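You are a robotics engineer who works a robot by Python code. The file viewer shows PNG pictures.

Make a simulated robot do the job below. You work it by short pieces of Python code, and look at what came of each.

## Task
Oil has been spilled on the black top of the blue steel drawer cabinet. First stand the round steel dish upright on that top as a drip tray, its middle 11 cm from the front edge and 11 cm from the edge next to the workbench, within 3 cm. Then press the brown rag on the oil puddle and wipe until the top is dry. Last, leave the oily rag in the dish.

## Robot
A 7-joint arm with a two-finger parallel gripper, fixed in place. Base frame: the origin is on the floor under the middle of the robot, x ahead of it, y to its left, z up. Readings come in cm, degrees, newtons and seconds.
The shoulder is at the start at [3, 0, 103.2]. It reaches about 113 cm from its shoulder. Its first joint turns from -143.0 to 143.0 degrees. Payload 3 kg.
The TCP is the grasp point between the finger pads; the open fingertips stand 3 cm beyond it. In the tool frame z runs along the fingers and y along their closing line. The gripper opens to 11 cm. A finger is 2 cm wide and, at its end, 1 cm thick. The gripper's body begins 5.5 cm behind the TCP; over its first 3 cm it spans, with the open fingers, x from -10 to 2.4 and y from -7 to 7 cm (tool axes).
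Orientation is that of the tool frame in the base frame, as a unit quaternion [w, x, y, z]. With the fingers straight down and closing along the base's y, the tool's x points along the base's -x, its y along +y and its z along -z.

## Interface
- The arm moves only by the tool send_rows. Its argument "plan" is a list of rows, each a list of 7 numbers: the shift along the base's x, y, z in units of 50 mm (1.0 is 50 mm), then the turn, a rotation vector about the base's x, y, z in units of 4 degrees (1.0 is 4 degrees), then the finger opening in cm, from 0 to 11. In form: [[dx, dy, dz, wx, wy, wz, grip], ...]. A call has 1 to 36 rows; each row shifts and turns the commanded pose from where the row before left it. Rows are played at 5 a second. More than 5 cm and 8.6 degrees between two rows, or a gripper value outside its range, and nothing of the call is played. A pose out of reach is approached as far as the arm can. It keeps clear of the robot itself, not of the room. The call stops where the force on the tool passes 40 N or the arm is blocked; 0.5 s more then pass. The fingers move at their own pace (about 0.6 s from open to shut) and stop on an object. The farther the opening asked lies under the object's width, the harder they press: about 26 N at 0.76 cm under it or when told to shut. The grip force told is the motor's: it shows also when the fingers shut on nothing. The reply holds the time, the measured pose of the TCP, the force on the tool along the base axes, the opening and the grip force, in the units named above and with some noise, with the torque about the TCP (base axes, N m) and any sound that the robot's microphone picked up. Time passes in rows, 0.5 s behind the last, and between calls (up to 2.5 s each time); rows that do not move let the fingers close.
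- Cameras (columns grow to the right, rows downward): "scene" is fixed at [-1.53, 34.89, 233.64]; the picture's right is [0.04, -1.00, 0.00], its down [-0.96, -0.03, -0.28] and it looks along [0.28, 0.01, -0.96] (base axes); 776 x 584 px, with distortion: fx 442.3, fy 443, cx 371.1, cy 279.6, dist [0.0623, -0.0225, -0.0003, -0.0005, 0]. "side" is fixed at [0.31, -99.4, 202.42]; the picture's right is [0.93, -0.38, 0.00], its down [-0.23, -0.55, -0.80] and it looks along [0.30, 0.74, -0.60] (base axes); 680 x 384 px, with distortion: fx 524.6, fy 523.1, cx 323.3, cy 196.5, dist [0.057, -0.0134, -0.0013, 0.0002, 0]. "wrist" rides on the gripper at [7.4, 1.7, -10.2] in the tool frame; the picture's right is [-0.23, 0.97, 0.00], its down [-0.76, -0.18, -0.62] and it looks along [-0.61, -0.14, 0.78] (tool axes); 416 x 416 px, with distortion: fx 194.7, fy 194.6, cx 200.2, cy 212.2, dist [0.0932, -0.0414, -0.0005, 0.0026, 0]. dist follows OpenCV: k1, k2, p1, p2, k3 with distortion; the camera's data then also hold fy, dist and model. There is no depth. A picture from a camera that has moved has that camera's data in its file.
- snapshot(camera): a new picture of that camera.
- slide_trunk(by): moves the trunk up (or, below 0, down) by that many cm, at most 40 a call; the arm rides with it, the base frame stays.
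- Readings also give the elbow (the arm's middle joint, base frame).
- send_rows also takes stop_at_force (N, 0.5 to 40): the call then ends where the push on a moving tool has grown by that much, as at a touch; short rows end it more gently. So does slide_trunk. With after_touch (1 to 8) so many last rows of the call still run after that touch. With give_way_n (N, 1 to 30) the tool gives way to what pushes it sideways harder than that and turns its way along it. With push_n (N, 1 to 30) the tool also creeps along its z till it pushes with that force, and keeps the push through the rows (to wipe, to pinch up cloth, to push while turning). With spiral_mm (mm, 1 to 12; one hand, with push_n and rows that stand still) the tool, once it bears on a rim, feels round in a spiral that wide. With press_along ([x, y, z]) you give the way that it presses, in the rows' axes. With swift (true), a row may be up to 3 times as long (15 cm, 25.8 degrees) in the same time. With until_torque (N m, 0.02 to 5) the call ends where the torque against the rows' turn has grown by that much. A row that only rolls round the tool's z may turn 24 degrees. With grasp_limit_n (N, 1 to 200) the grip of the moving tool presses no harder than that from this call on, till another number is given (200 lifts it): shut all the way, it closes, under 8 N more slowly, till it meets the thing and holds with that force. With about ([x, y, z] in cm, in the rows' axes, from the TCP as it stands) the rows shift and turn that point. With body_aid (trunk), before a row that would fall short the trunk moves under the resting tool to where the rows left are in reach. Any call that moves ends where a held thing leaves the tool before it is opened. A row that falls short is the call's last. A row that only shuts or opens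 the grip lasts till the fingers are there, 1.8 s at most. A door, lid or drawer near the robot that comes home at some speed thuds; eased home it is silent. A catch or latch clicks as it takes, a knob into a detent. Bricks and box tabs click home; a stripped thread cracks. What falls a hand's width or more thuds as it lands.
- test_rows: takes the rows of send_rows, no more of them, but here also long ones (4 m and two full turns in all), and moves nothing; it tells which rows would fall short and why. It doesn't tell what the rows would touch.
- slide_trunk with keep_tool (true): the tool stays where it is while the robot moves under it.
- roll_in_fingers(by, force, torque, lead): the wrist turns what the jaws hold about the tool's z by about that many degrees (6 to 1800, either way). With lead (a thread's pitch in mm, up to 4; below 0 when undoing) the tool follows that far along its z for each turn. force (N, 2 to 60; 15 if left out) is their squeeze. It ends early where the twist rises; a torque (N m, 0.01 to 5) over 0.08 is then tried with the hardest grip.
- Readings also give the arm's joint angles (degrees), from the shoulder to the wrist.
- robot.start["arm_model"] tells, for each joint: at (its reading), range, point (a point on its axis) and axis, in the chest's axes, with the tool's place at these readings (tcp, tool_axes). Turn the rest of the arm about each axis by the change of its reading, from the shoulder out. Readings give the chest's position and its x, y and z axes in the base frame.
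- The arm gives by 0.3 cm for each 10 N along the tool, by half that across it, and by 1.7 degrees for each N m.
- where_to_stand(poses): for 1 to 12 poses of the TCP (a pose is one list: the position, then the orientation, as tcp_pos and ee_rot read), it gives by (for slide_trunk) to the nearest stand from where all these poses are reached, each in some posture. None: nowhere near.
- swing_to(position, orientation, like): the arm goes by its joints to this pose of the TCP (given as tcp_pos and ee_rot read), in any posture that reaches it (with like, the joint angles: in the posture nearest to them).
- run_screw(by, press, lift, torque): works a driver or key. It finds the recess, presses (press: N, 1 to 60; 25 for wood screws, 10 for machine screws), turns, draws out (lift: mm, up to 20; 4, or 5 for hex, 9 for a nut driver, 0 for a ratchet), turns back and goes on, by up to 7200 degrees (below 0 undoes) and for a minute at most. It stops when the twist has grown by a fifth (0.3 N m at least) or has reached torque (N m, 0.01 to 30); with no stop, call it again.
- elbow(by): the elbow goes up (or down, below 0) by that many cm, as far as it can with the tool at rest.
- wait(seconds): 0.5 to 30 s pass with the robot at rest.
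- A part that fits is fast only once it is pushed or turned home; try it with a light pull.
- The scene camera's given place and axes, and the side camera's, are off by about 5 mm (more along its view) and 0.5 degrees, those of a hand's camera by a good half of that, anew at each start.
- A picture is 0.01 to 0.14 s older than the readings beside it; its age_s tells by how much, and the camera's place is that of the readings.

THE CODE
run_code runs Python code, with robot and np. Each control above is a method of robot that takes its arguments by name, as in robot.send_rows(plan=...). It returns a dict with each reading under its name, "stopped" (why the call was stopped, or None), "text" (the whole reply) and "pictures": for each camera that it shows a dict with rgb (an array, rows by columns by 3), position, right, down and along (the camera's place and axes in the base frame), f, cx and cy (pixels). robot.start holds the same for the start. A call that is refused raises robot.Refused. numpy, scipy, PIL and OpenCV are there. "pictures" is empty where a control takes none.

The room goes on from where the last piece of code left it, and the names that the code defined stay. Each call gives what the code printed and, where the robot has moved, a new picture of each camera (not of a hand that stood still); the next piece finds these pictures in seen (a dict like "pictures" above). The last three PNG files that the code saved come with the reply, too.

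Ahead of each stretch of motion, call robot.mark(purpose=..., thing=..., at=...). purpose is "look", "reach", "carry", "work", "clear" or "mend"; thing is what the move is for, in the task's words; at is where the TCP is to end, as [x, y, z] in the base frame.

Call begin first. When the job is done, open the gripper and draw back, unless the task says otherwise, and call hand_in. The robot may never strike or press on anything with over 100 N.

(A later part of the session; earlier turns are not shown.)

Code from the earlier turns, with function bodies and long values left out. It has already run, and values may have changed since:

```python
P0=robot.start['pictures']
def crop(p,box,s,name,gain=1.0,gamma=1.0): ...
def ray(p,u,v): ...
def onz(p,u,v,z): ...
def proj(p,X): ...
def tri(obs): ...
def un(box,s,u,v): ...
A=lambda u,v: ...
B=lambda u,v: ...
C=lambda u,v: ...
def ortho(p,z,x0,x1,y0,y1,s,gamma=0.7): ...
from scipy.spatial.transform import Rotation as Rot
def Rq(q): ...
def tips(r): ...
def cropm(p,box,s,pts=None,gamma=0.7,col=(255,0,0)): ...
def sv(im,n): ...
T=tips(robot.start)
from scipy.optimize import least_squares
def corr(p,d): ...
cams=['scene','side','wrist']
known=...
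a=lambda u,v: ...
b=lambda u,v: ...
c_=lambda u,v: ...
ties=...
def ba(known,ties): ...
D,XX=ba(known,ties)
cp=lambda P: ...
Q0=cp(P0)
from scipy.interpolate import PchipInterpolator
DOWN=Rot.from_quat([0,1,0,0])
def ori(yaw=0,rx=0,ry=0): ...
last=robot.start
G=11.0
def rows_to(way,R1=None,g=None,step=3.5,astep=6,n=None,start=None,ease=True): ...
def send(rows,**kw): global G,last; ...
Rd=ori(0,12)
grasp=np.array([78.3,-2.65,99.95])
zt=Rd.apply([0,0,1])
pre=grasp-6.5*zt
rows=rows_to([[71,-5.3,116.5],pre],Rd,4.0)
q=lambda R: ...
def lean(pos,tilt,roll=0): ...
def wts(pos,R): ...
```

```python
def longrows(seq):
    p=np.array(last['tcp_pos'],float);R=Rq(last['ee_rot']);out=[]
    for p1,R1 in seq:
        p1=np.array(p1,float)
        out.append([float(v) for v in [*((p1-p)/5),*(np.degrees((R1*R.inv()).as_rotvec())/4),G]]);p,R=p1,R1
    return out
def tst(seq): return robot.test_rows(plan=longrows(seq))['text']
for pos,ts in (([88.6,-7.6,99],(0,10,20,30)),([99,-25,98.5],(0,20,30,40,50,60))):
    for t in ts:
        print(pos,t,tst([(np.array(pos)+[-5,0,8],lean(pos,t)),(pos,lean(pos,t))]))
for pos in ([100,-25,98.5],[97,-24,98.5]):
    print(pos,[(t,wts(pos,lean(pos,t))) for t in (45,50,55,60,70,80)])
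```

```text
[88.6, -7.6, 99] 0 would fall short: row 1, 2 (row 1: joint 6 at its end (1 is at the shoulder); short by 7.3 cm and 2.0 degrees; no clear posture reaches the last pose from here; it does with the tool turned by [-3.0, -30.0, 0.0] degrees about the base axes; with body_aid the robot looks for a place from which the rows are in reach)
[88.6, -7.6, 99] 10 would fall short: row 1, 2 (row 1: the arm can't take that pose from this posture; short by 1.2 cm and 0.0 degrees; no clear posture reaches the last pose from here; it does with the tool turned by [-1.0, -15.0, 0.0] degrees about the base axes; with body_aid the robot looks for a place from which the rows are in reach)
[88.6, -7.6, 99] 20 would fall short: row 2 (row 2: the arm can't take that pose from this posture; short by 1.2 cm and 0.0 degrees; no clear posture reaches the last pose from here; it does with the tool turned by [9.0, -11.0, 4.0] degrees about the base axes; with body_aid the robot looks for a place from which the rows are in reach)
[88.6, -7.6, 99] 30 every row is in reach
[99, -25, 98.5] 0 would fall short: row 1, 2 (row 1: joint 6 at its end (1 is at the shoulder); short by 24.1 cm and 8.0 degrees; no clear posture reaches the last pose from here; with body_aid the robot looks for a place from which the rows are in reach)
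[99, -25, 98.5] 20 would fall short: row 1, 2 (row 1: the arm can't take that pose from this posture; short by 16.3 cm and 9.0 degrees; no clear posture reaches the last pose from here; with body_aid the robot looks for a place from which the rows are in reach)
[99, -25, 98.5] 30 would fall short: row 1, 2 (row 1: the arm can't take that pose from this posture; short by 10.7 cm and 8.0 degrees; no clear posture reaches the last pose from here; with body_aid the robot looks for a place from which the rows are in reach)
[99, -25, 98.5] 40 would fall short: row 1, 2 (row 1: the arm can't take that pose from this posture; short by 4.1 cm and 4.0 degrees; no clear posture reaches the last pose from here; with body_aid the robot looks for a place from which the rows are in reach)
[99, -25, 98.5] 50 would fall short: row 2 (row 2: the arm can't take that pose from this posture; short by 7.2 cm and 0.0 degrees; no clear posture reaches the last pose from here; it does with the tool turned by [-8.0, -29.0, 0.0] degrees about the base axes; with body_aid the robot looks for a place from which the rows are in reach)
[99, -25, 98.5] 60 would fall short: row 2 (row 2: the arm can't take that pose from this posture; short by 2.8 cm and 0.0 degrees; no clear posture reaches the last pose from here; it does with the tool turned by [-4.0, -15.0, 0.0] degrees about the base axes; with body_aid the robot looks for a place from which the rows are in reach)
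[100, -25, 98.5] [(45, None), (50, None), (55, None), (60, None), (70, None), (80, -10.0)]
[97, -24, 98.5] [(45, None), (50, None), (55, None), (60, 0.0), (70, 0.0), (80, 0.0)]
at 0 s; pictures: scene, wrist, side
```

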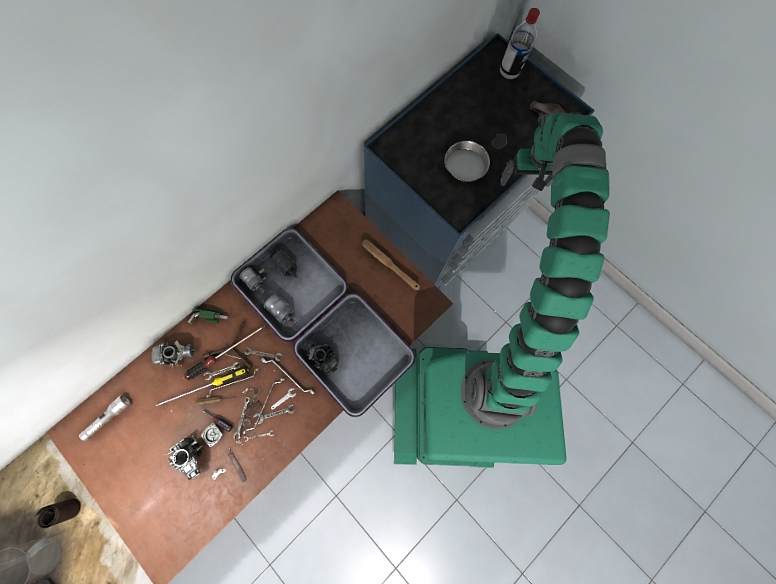

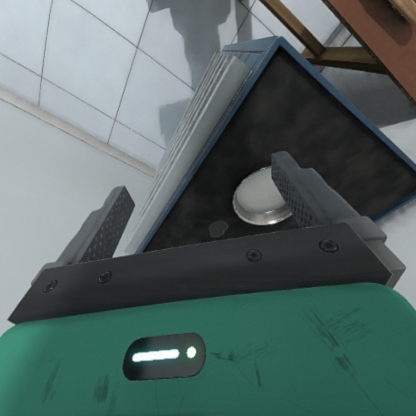

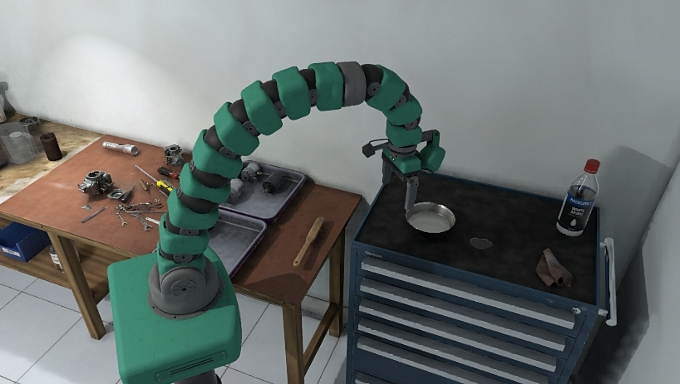

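```python
from scipy.optimize import minimize
L=7.2
def chain(q2,q4,q6,tr=0):
    ang=[q2,2*q2,3*q2,3*q2+q4,3*q2+2*q4,3*q2+3*q4,3*q2+4*q4,3*q2+4*q4+q6,3*q2+4*q4+2*q6,3*q2+4*q4+3*q6]
    ls=[L,L,3*L,L,L,L,L+6.3,L,L,19.5]
    a=np.radians(ang)
    return np.vstack([[0,111.58+0.15+tr],np.c_[np.cumsum(ls*np.sin(a)),111.58+0.15+tr+np.cumsum(ls*np.cos(a))]])
print(chain(9.94,15.48,29.43)[-1],np.hypot(58.61-2.94,6.05),111.58+13.15)
for t in (0,10,20,30,40,45,50,55,60):
    out=[]
    zt_=95.7+3*np.cos(np.radians(t))+np.sin(np.radians(t))
    for tr in (8,0,-5,-10,-15,-20):
        best=None
        for q2 in np.arange(20,37.01,1):
            q4=np.arange(-17,37,0.05);
            q6=(180-t-3*q2-4*q4)/3
            ok=np.abs(q6)<=39
            E=np.array([chain(q2,a4,a6,tr)[-1] for a4,a6 in zip(q4[ok][::4],q6[ok][::4])])
            i=np.argmin(np.abs(E[:,1]-zt_))
            if abs(E[i,1]-zt_)<0.4 and (best is None or E[i,0]>best[0]): best=(E[i,0],q2,q4[ok][::4][i],q6[ok][::4][i])
        out.append((tr,None if best is None else round(best[0]+3*np.sin(np.radians(t)),1),*( [] if best is None else [round(v) for v in best[1:]])))
    print(t,[tuple(float(v) if v is not None else None for v in o) for o in out])
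sv(cropm(Q0['scene'],(280,270,590,490),4),'a.png')
sv(cropm(Q0['side'],(80,170,380,384),4),'b.png')
```

```text
[ 56.01 124.71] 55.9977803131517 124.73
0 [(8.0, 77.3, 34.0, -6.0, 34.0), (0.0, 77.0, 32.0, -6.0, 37.0), (-5.0, 76.4, 30.0, -6.0, 37.0), (-10.0, 75.3, 28.0, -5.0, 38.0), (-15.0, 73.9, 26.0, -4.0, 39.0), (-20.0, 71.7, 23.0, -1.0, 38.0)]
10 [(8.0, 82.0, 34.0, -6.0, 30.0), (0.0, 81.8, 32.0, -6.0, 33.0), (-5.0, 81.2, 30.0, -5.0, 33.0), (-10.0, 80.3, 29.0, -6.0, 35.0), (-15.0, 79.0, 27.0, -5.0, 36.0), (-20.0, 77.3, 26.0, -6.0, 38.0)]
20 [(8.0, 86.4, 34.0, -5.0, 26.0), (0.0, 86.4, 32.0, -5.0, 28.0), (-5.0, 85.9, 31.0, -6.0, 30.0), (-10.0, 85.1, 29.0, -5.0, 31.0), (-15.0, 83.9, 28.0, -6.0, 33.0), (-20.0, 82.4, 27.0, -6.0, 35.0)]
30 [(8.0, 90.5, 35.0, -5.0, 22.0), (0.0, 90.7, 33.0, -5.0, 24.0), (-5.0, 90.3, 31.0, -5.0, 25.0), (-10.0, 89.7, 30.0, -5.0, 27.0), (-15.0, 88.7, 29.0, -6.0, 29.0), (-20.0, 87.3, 27.0, -5.0, 30.0)]
40 [(8.0, 94.0, 35.0, -4.0, 17.0), (0.0, 94.5, 33.0, -4.0, 19.0), (-5.0, 94.3, 32.0, -5.0, 21.0), (-10.0, 93.8, 31.0, -5.0, 23.0), (-15.0, 93.0, 29.0, -4.0, 24.0), (-20.0, 91.9, 28.0, -5.0, 25.0)]
45 [(8.0, 95.5, 36.0, -5.0, 15.0), (0.0, 96.1, 34.0, -5.0, 18.0), (-5.0, 96.1, 32.0, -4.0, 18.0), (-10.0, 95.7, 31.0, -5.0, 20.0), (-15.0, 95.0, 30.0, -5.0, 22.0), (-20.0, 93.9, 28.0, -4.0, 23.0)]
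50 [(8.0, 96.8, 36.0, -4.0, 12.0), (0.0, 97.6, 34.0, -4.0, 15.0), (-5.0, 97.7, 33.0, -5.0, 16.0), (-10.0, 97.4, 31.0, -4.0, 17.0), (-15.0, 96.8, 30.0, -4.0, 19.0), (-20.0, 95.9, 28.0, -3.0, 20.0)]
55 [(8.0, 97.9, 37.0, -4.0, 10.0), (0.0, 98.9, 34.0, -3.0, 12.0), (-5.0, 99.1, 33.0, -4.0, 13.0), (-10.0, 98.9, 32.0, -4.0, 16.0), (-15.0, 98.5, 30.0, -3.0, 16.0), (-20.0, 97.6, 29.0, -4.0, 18.0)]
60 [(8.0, 98.7, 37.0, -3.0, 7.0), (0.0, 100.0, 35.0, -4.0, 10.0), (-5.0, 100.3, 34.0, -4.0, 12.0), (-10.0, 100.3, 32.0, -3.0, 12.0), (-15.0, 99.9, 31.0, -4.0, 14.0), (-20.0, 99.2, 30.0, -5.0, 16.0)]
at 0 s; pictures: a.png, b.png
```

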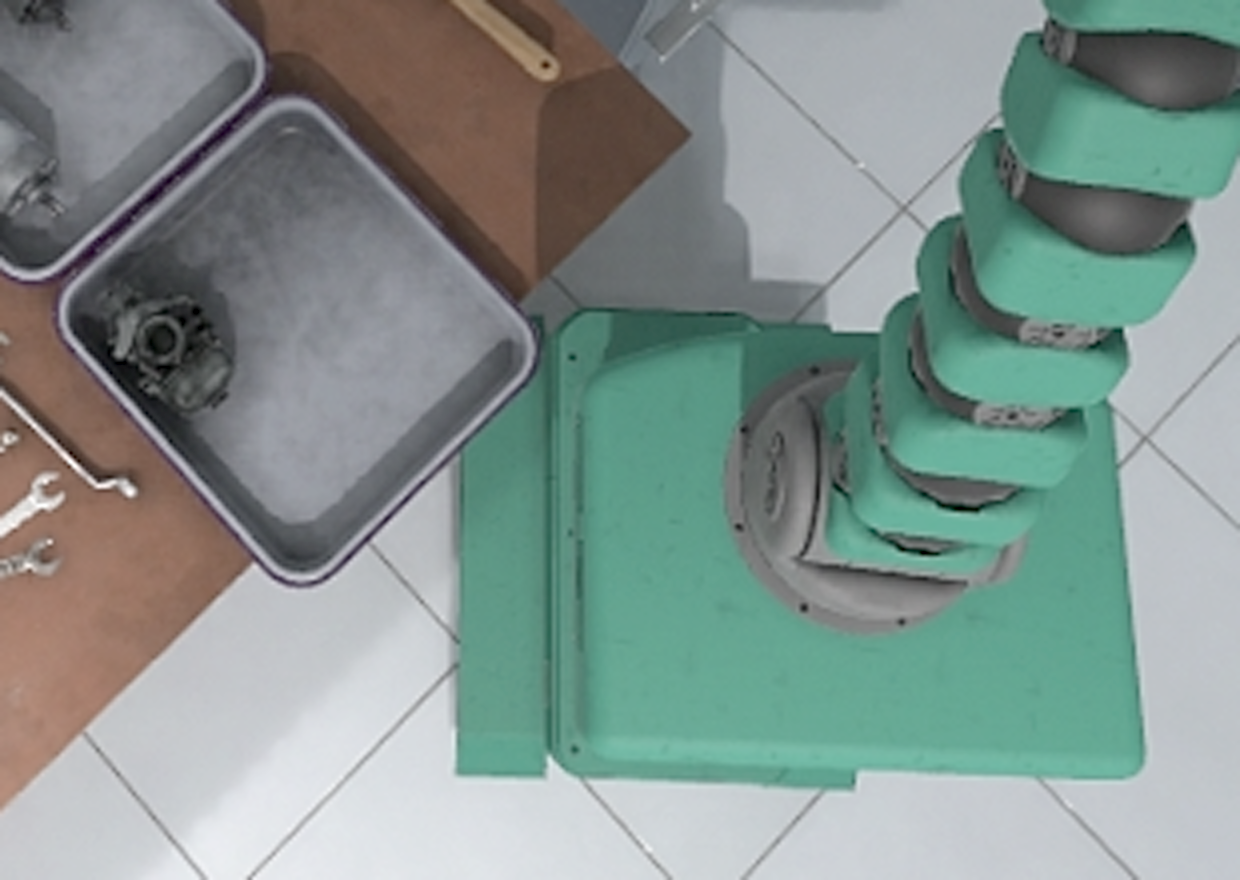

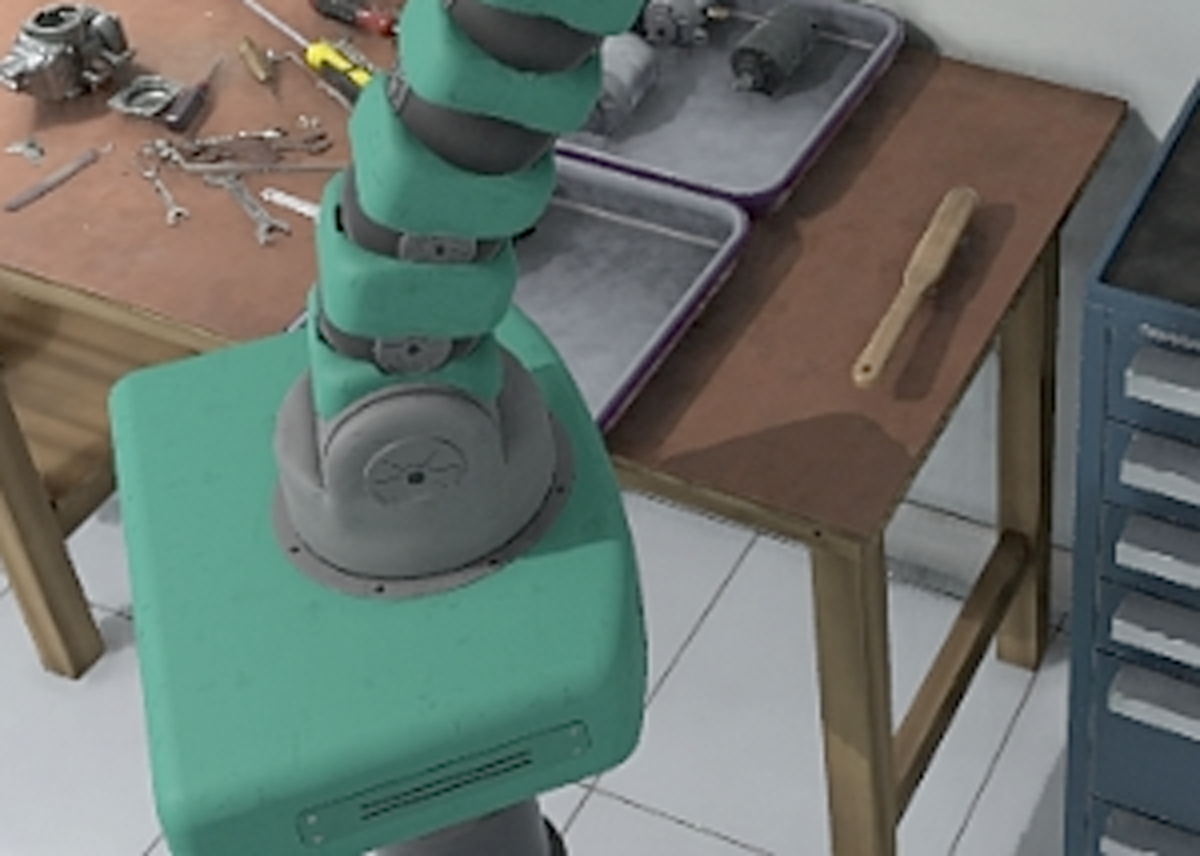

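```python
Rd=ori(0,12,-15);zt=Rd.apply([0,0,1])
tip=np.array([78.3,-2.15,97.1]);grasp=tip-3*zt
pre=grasp-5.5*zt
print(zt,grasp,pre)
rows=rows_to([[69.5,-5.3,116],pre],Rd,4.0)
t=robot.test_rows(plan=[[float(v) for v in r] for r in rows])['text'];print(t)
if t.startswith('every'):
    robot.mark(purpose='reach',thing='round steel dish',at=[float(v) for v in grasp])
    send(rows)
    Q=cp({k:robot.snapshot(camera=k)['pictures'][k] for k in cams})
    Q1=Q;r1=last
    th=np.radians(np.arange(0,360,10))
    circ=lambda c,r,z:np.c_[c[0]+r*np.cos(th),c[1]+r*np.sin(th),np.full(len(th),z)]
    pts=np.vstack([circ([78.3,4.75],7.65,99.7),circ([78.3,4.75],6.5,95.8),tips(last)])
    sv(cropm(Q['wrist'],(0,0,416,416),3,pts),'a.png')
    sv(cropm(Q['side'],(340,140,640,340),4,pts),'b.png')
    sv(cropm(Q['scene'],(400,50,620,250),5,pts),'c.png')
```

```text
[ 0.26  0.2  -0.94] [77.52 -2.75 99.93] [ 76.1   -3.86 105.13]
every row is in reach
time: 3.1
tcp_pos: [75.98, -3.7, 105.28]
ee_rot: [0.131, 0.013, 0.986, 0.104]
contact_force: [0.2, 0.3, -0.1]
wrist_torque: [-0.04, -0.04, -0.01]
grip_width: 4.0
finger_force: 0.1
joint angles: [-1.3, 19.0, 7.2, 12.6, 7.8, 19.8, -13.5]
elbow: [48.32, -6.55, 138.45]
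joints allow a turn about the tool's z of: [180.0, -150.0]
trunk travel left (down, up): [-41.0, 8.0]
chest position: [0.06, 0.03, 111.58]
chest axes: [[1.0, 0.0003, -0.0007], [-0.0003, 1.0, 0.0], [0.0007, 0.0, 1.0]]
at 3 s; pictures: scene, wrist, side, a.png, b.png, c.png
```

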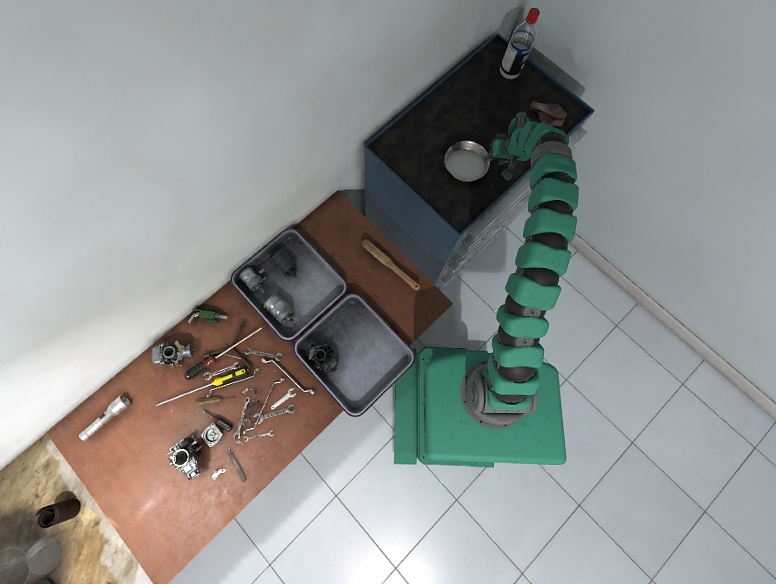

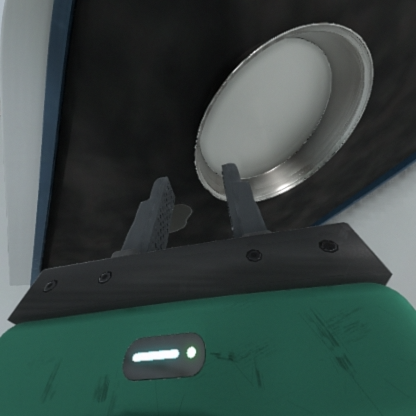

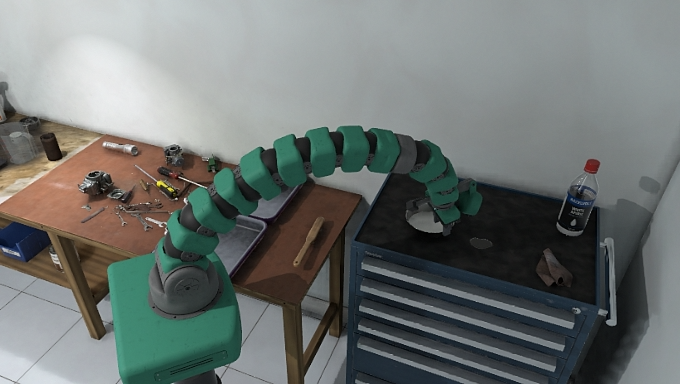

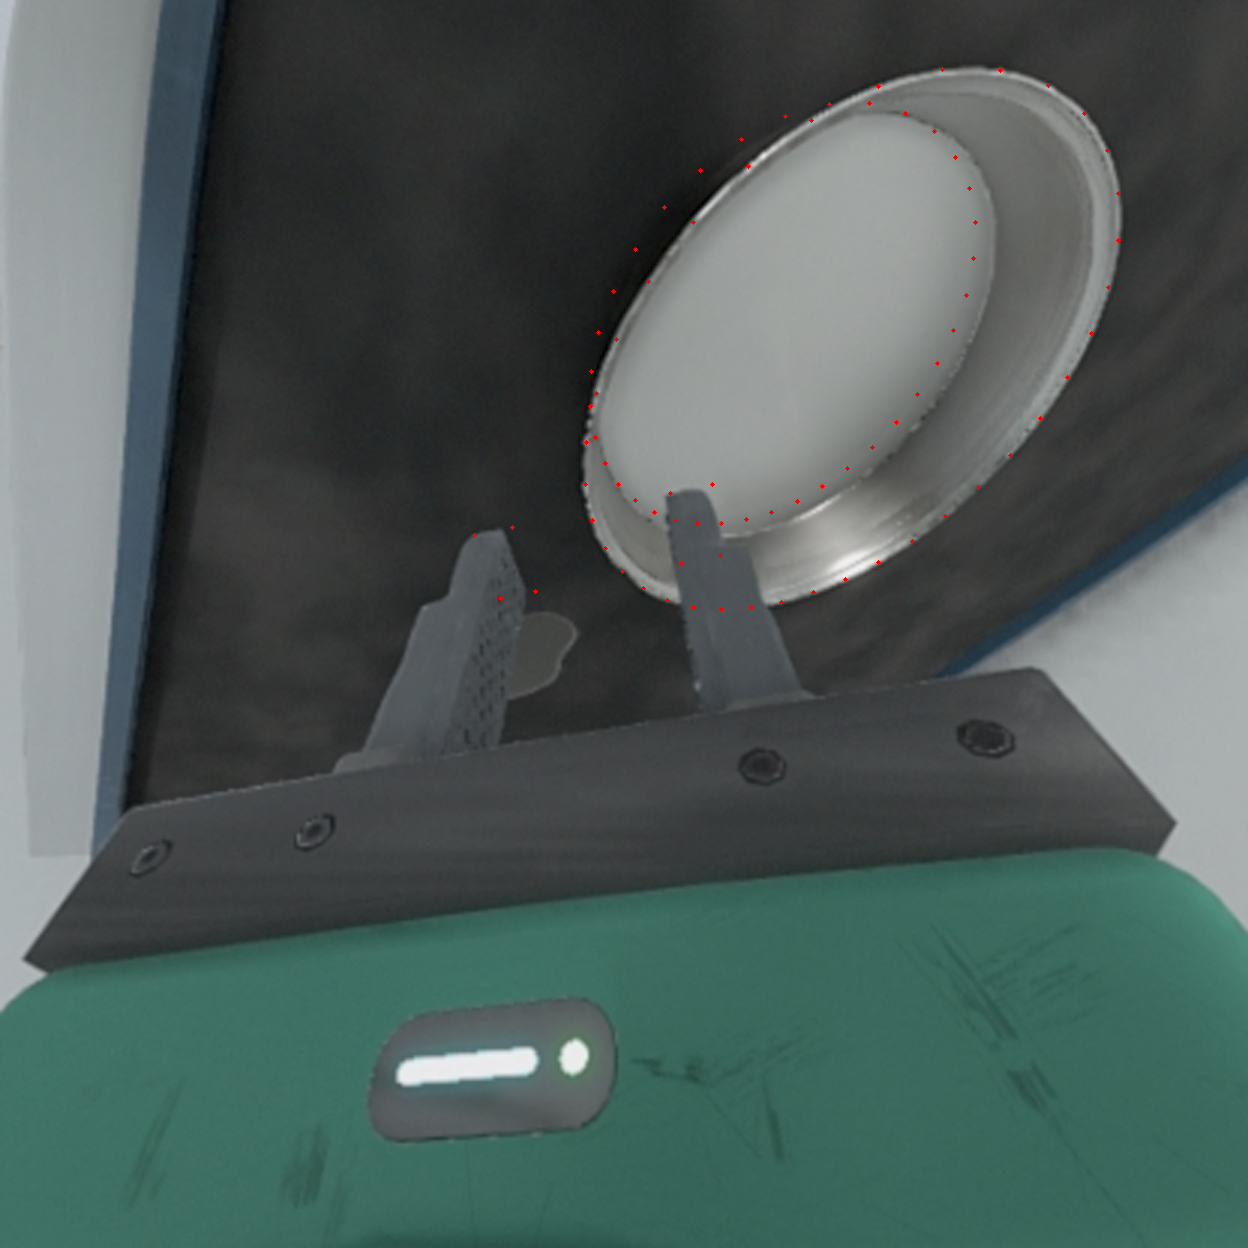

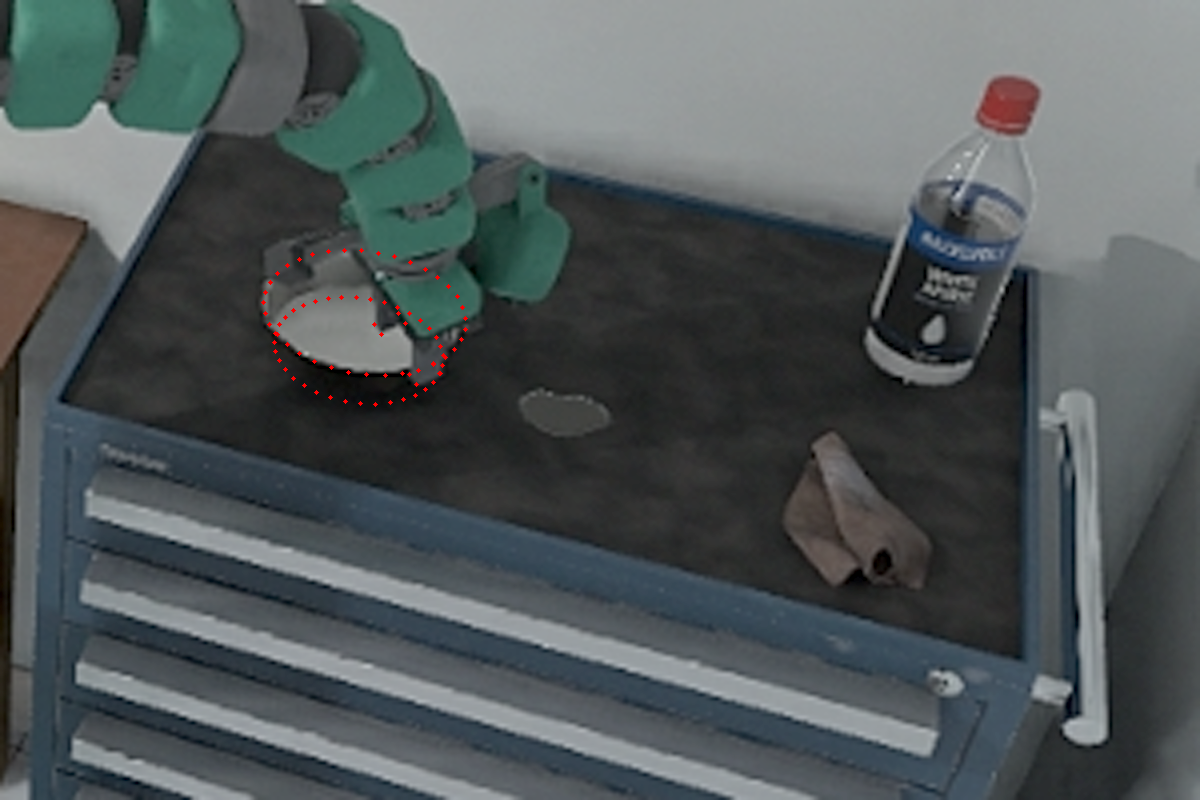

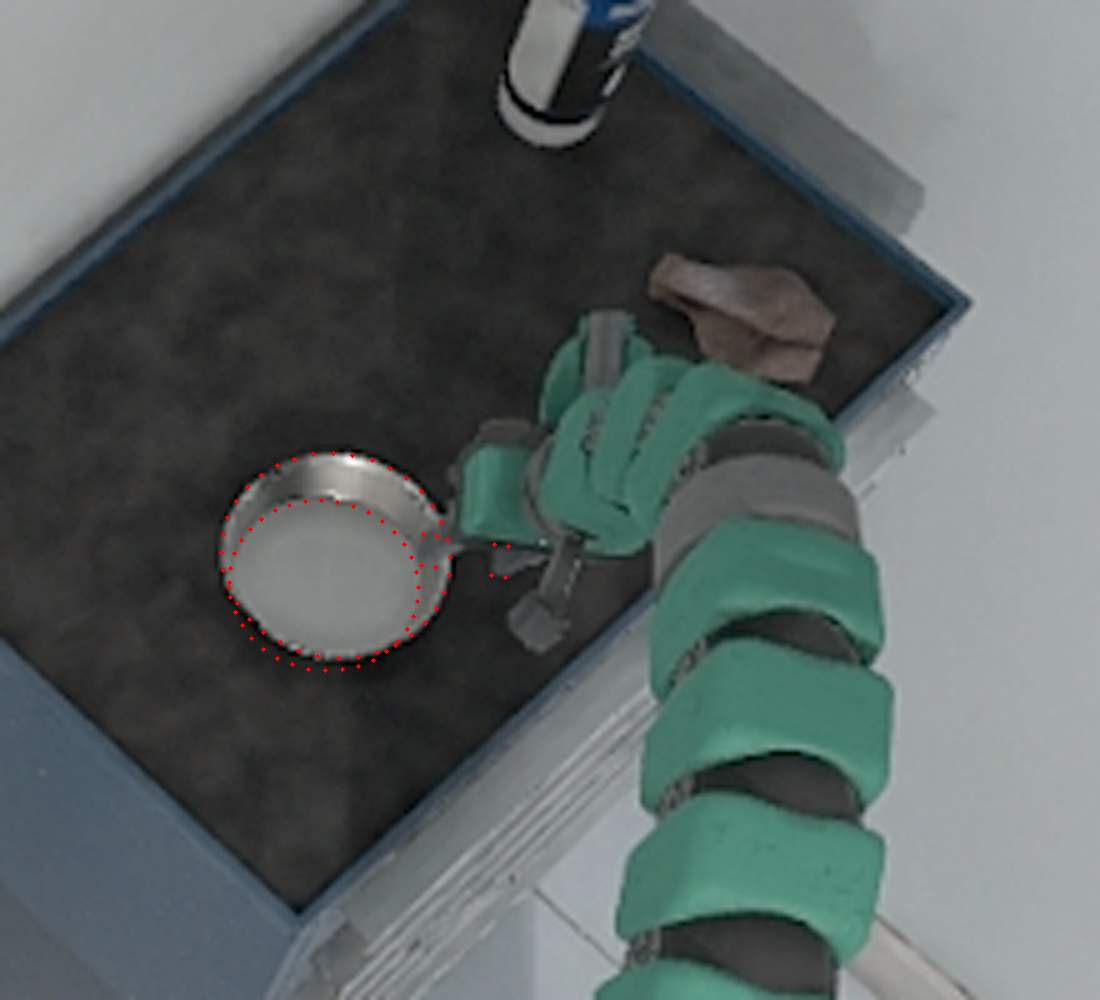

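```python
w=lambda u,v:un((0,0),3,u,v)
obs=[(Q1['wrist'],w(*p)) for p in [(885,111),(940,125),(982,175),(995,240),(980,320),(940,395),(880,465),(820,508),(760,533),(650,512),(610,470)]]
obs+=[(Q1['scene'],un((400,50),5,*p)) for p in [(325,498),(280,508),(245,535),(380,515),(412,550)]]
obs+=[(Q0['side'],un((395,190),10,*p)) for p in [(150,290),(230,228),(330,210),(440,245),(520,305),(555,360)]]
obs+=[(Q0['wrist'],un((100,0),3,*p)) for p in [(412,595),(440,630),(490,640),(540,622)]]
s=least_squares(lambda x:[np.linalg.norm(onz(p,*uv,x[1])[:2]-[78.3,4.75])-x[0] for p,uv in obs],[6.5,96]);print(s.x,s.fun)
print(tri([(Q1['wrist'],*w(562,660)),(Q0['wrist'],*un((60,120),4,660,445)),(Q0['side'],*un((395,190),10,845,492))]))
sv(np.hstack([ortho(p,95.6,80,97,-16,1,24) for p in (Q0['scene'],Q0['side'],Q0['wrist'],Q1['wrist'])]),'a.png')
def avg(cam,n=8):
    ps=[robot.snapshot(camera=cam)['pictures'][cam] for i in range(n)]
    p=corr(ps[-1],D[cam]);p['rgb']=np.mean([x['rgb'] for x in ps],0).astype(np.uint8);return p
sc=avg('scene');sd=avg('side')
sv(cropm(sc,(520,90,580,140),16,gamma=0.55),'b.png')
sv(cropm(sd,(525,240,585,295),16,gamma=0.55),'c.png')
```

```text
[ 6.32 96.91] [ 0.21  0.22  0.13  0.08  0.04 -0.04  0.01  0.02  0.07 -0.16  0.12 -0.33
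 -0.32 -0.03 -0.24 -0.06  0.12  0.22  0.5  -0.11 -0.31 -0.01  0.03 -0.06
  0.03 -0.11]
(array([89.19, -6.11, 96.14]), [0.09, 0.15, 0.18])
at 3 s; pictures: a.png, b.png, c.png
```

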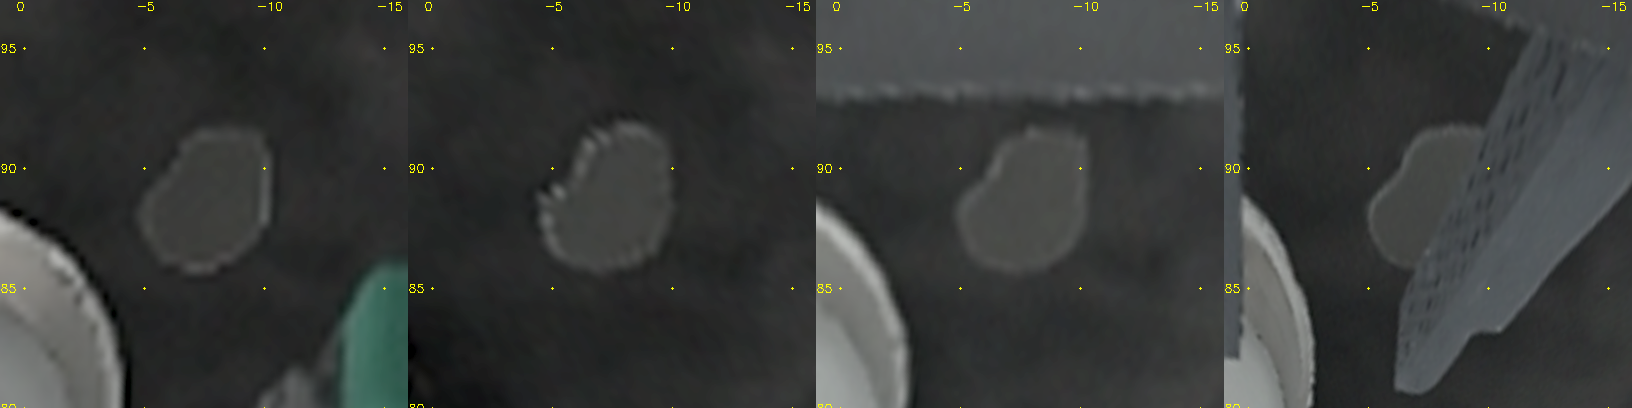

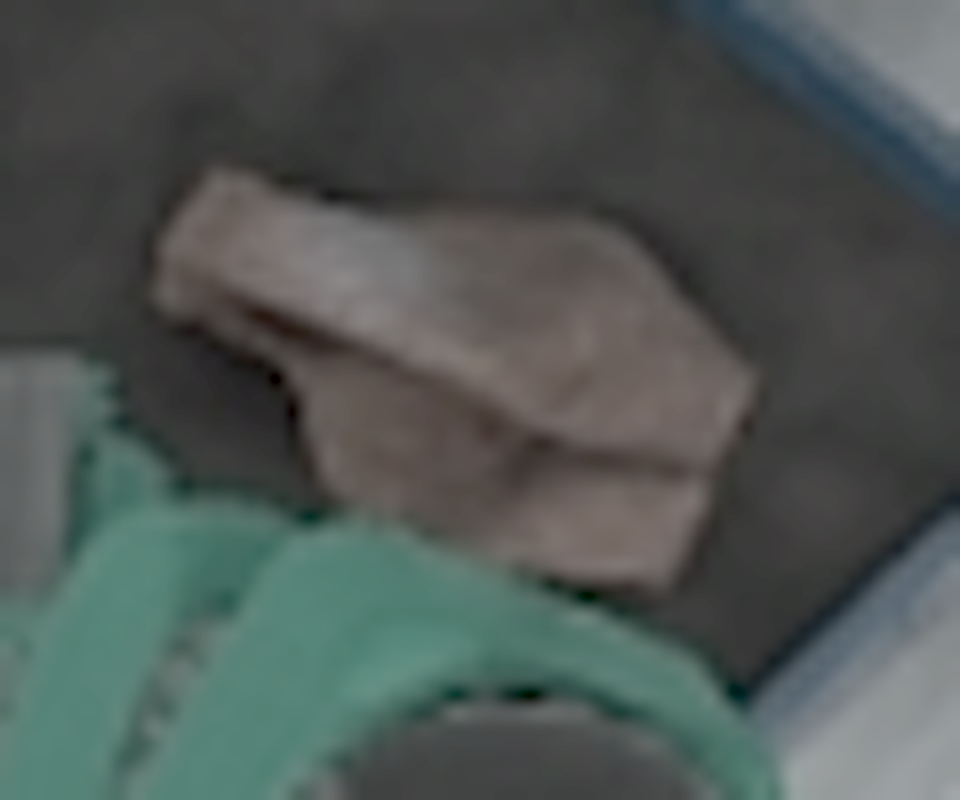

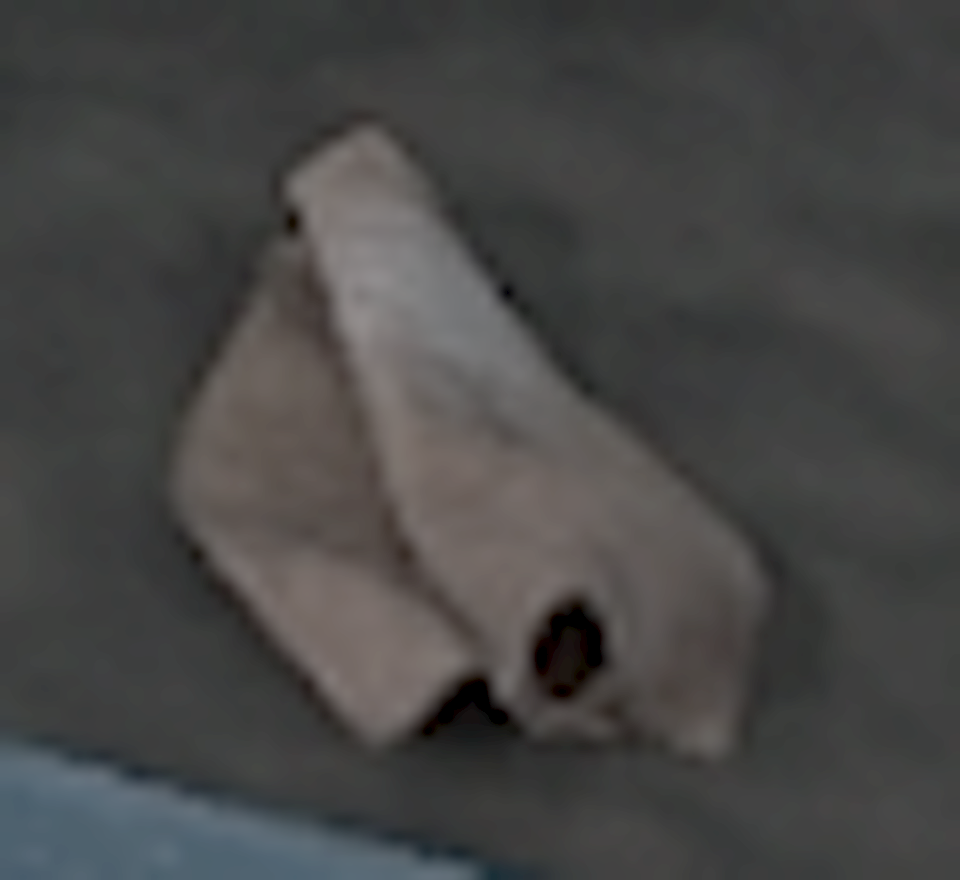

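```python
Rd=ori(0,13.5,-15);zt=Rd.apply([0,0,1])
tip=np.array([78.2,-2.05,97.5]);grasp=tip-3*zt
robot.mark(purpose='reach',thing='round steel dish',at=[float(v) for v in grasp])
r=send(rows_to([grasp],Rd,3.0,n=6),stop_at_force=6)
if r['stopped'] is None:
    send([[0,0,0,0,0,0,0]]*2)
Q=cp({k:robot.snapshot(camera=k)['pictures'][k] for k in cams})
pts=np.vstack([circ([78.3,4.75],7.65,99.7),tips(last)])
sv(cropm(Q['wrist'],(0,0,416,416),3,pts),'a.png')
```

```text
time: 5.8
tcp_pos: [77.3, -2.9, 100.18]
ee_rot: [0.126, 0.014, 0.985, 0.117]
contact_force: [0.3, 0.5, -0.1]
wrist_torque: [0.03, 0.03, -0.02]
grip_width: 2.91
finger_force: 0.0
joint angles: [-2.8, 21.1, 7.9, 11.7, 10.6, 19.1, -15.5]
elbow: [50.44, -6.22, 133.92]
joints allow a turn about the tool's z of: [190.0, -180.0]
trunk travel left (down, up): [-41.0, 8.0]
chest position: [0.08, 0.03, 111.58]
chest axes: [[1.0, 0.0002, -0.0008], [-0.0002, 1.0, 0.0], [0.0008, 0.0, 1.0]]
time: 6.8
tcp_pos: [77.48, -2.72, 100.49]
ee_rot: [0.129, 0.018, 0.983, 0.13]
contact_force: [0.5, 2.9, 4.5]
mean force: [0.42, 1.93, 2.72]
wrist_torque: [0.76, 0.08, -0.04]
grip_width: 0.37
finger_force: 26.1
joint angles: [-3.0, 21.1, 8.5, 11.6, 11.9, 19.4, -16.1]
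elbow: [50.57, -6.58, 133.94]
joints allow a turn about the tool's z of: [190.0, -180.0]
trunk travel left (down, up): [-41.0, 8.0]
chest position: [0.05, 0.04, 111.58]
chest axes: [[1.0, 0.0001, -0.0006], [-0.0001, 1.0, -0.0001], [0.0006, 0.0001, 1.0]]
at 7 s; pictures: scene, wrist, side, a.png
```

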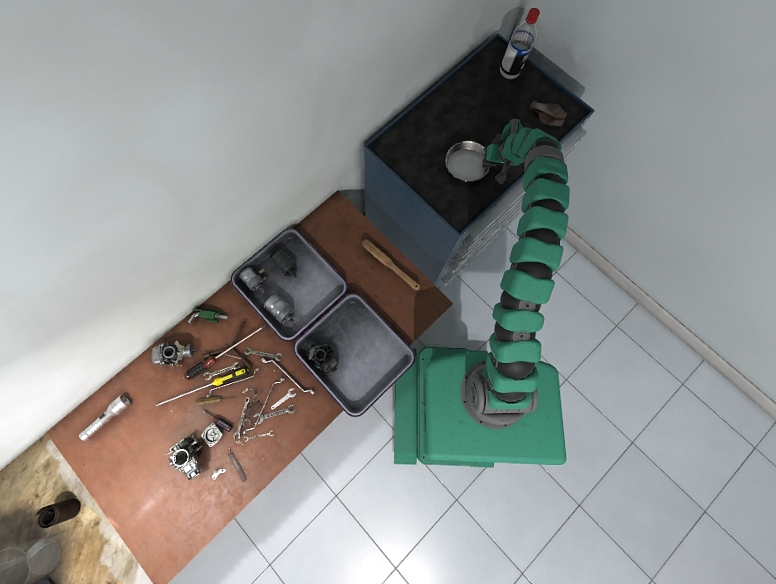

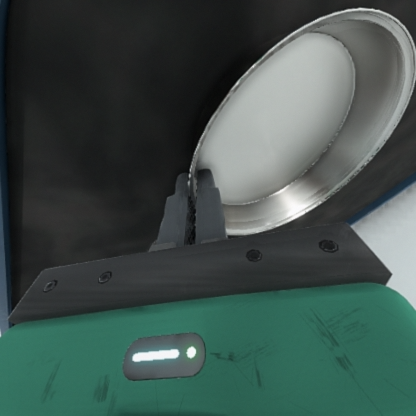

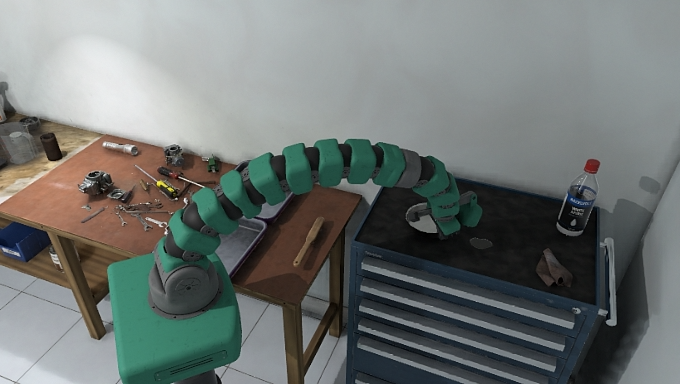

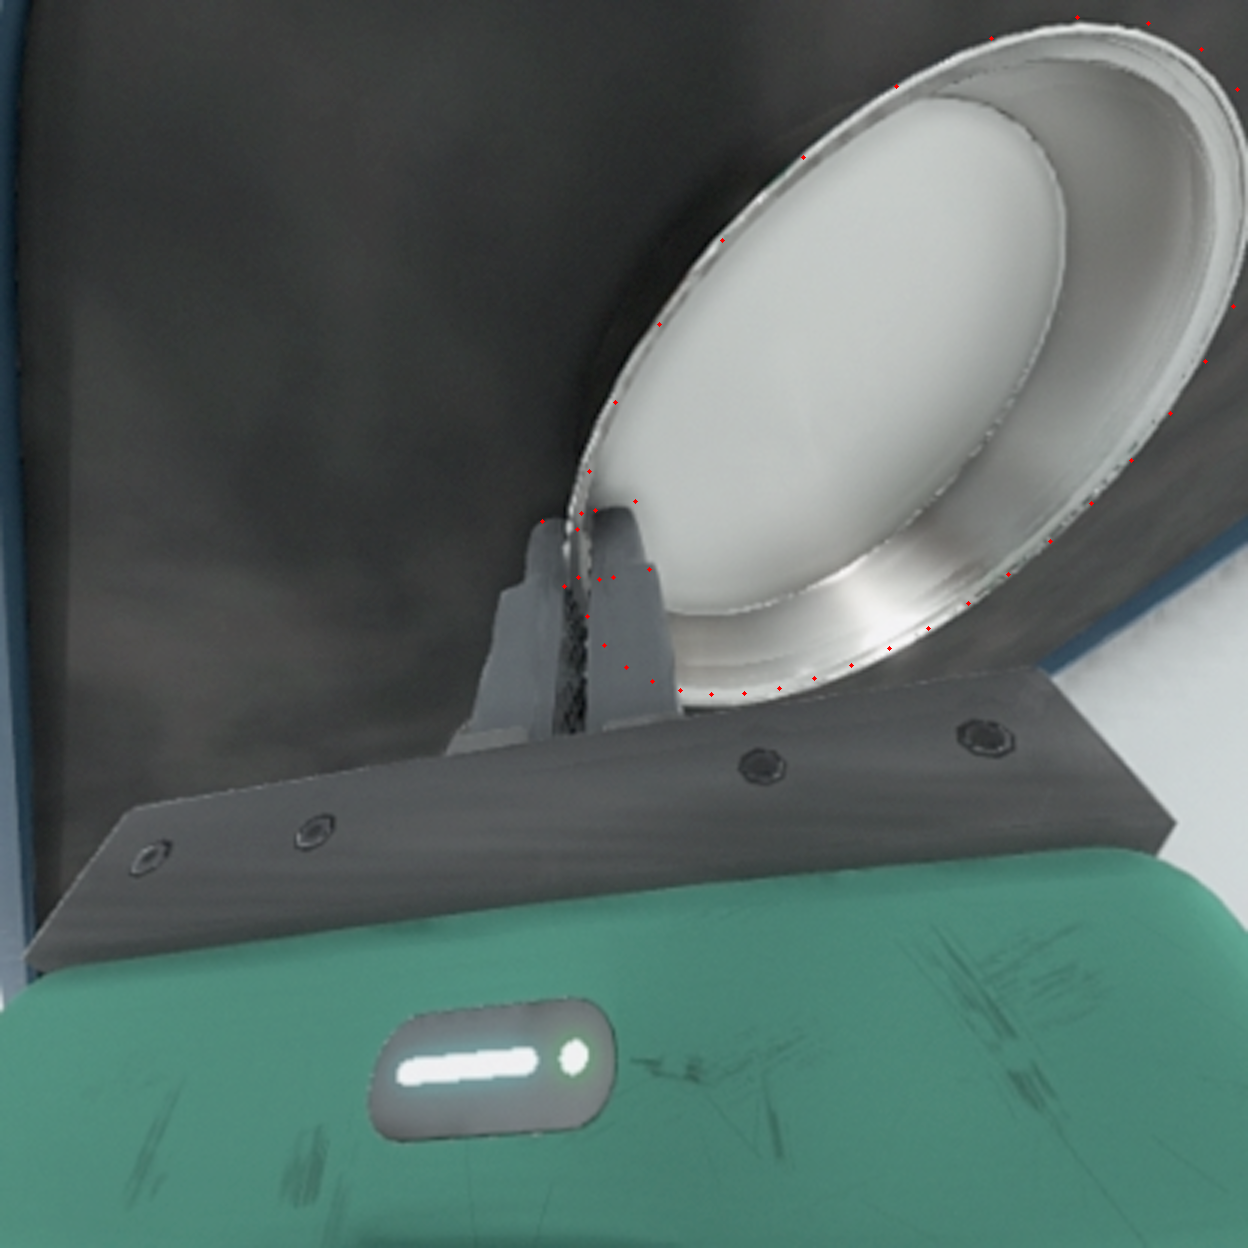

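```python
FL=XX['FL'][:2];e1=(XX['FR'][:2]-FL);e1/=np.linalg.norm(e1);e2=np.array([-e1[1],e1[0]])
goal=FL+10.6*(e1+e2);print(goal)
sh=np.r_[goal-[78.45,4.7],0]
p0=np.array(last['tcp_pos'])
Rd2=ori(0,19,-15)
robot.mark(purpose='carry',thing='round steel dish',at=[float(v) for v in p0+sh])
send(rows_to([p0+0.12*sh+[0,0,2.6],p0+0.6*sh+[0,0,3.6],p0+sh+[0,0,2.4]],Rd2,0,n=9,start=(p0,Rd)))
Q=cp({k:robot.snapshot(camera=k)['pictures'][k] for k in cams})
pts=np.vstack([circ(goal,7.65,102.1),tips(last)])
sv(cropm(Q['wrist'],(0,0,416,416),3,pts),'a.png')
sv(cropm(Q['side'],(340,170,470,270),8,pts),'b.png')
sv(cropm(Q['scene'],(410,130,530,250),8,pts),'c.png')
```

```text
[68.72  7.06]
time: 9.1
tcp_pos: [67.67, -0.4, 102.85]
ee_rot: [0.127, 0.024, 0.979, 0.161]
contact_force: [1.6, -1.3, -2.6]
wrist_torque: [-0.21, 0.07, 0.0]
grip_width: 0.27
finger_force: 26.0
joint angles: [-2.0, 15.1, 10.5, 20.1, 10.0, 14.0, -18.8]
elbow: [43.57, -8.35, 140.62]
joints allow a turn about the tool's z of: [200.0, -160.0]
trunk travel left (down, up): [-41.0, 8.0]
chest position: [0.09, 0.02, 111.58]
chest axes: [[1.0, 0.0001, -0.0009], [-0.0001, 1.0, 0.0001], [0.0009, -0.0001, 1.0]]
at 9 s; pictures: scene, wrist, side, a.png, b.png, c.png
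```

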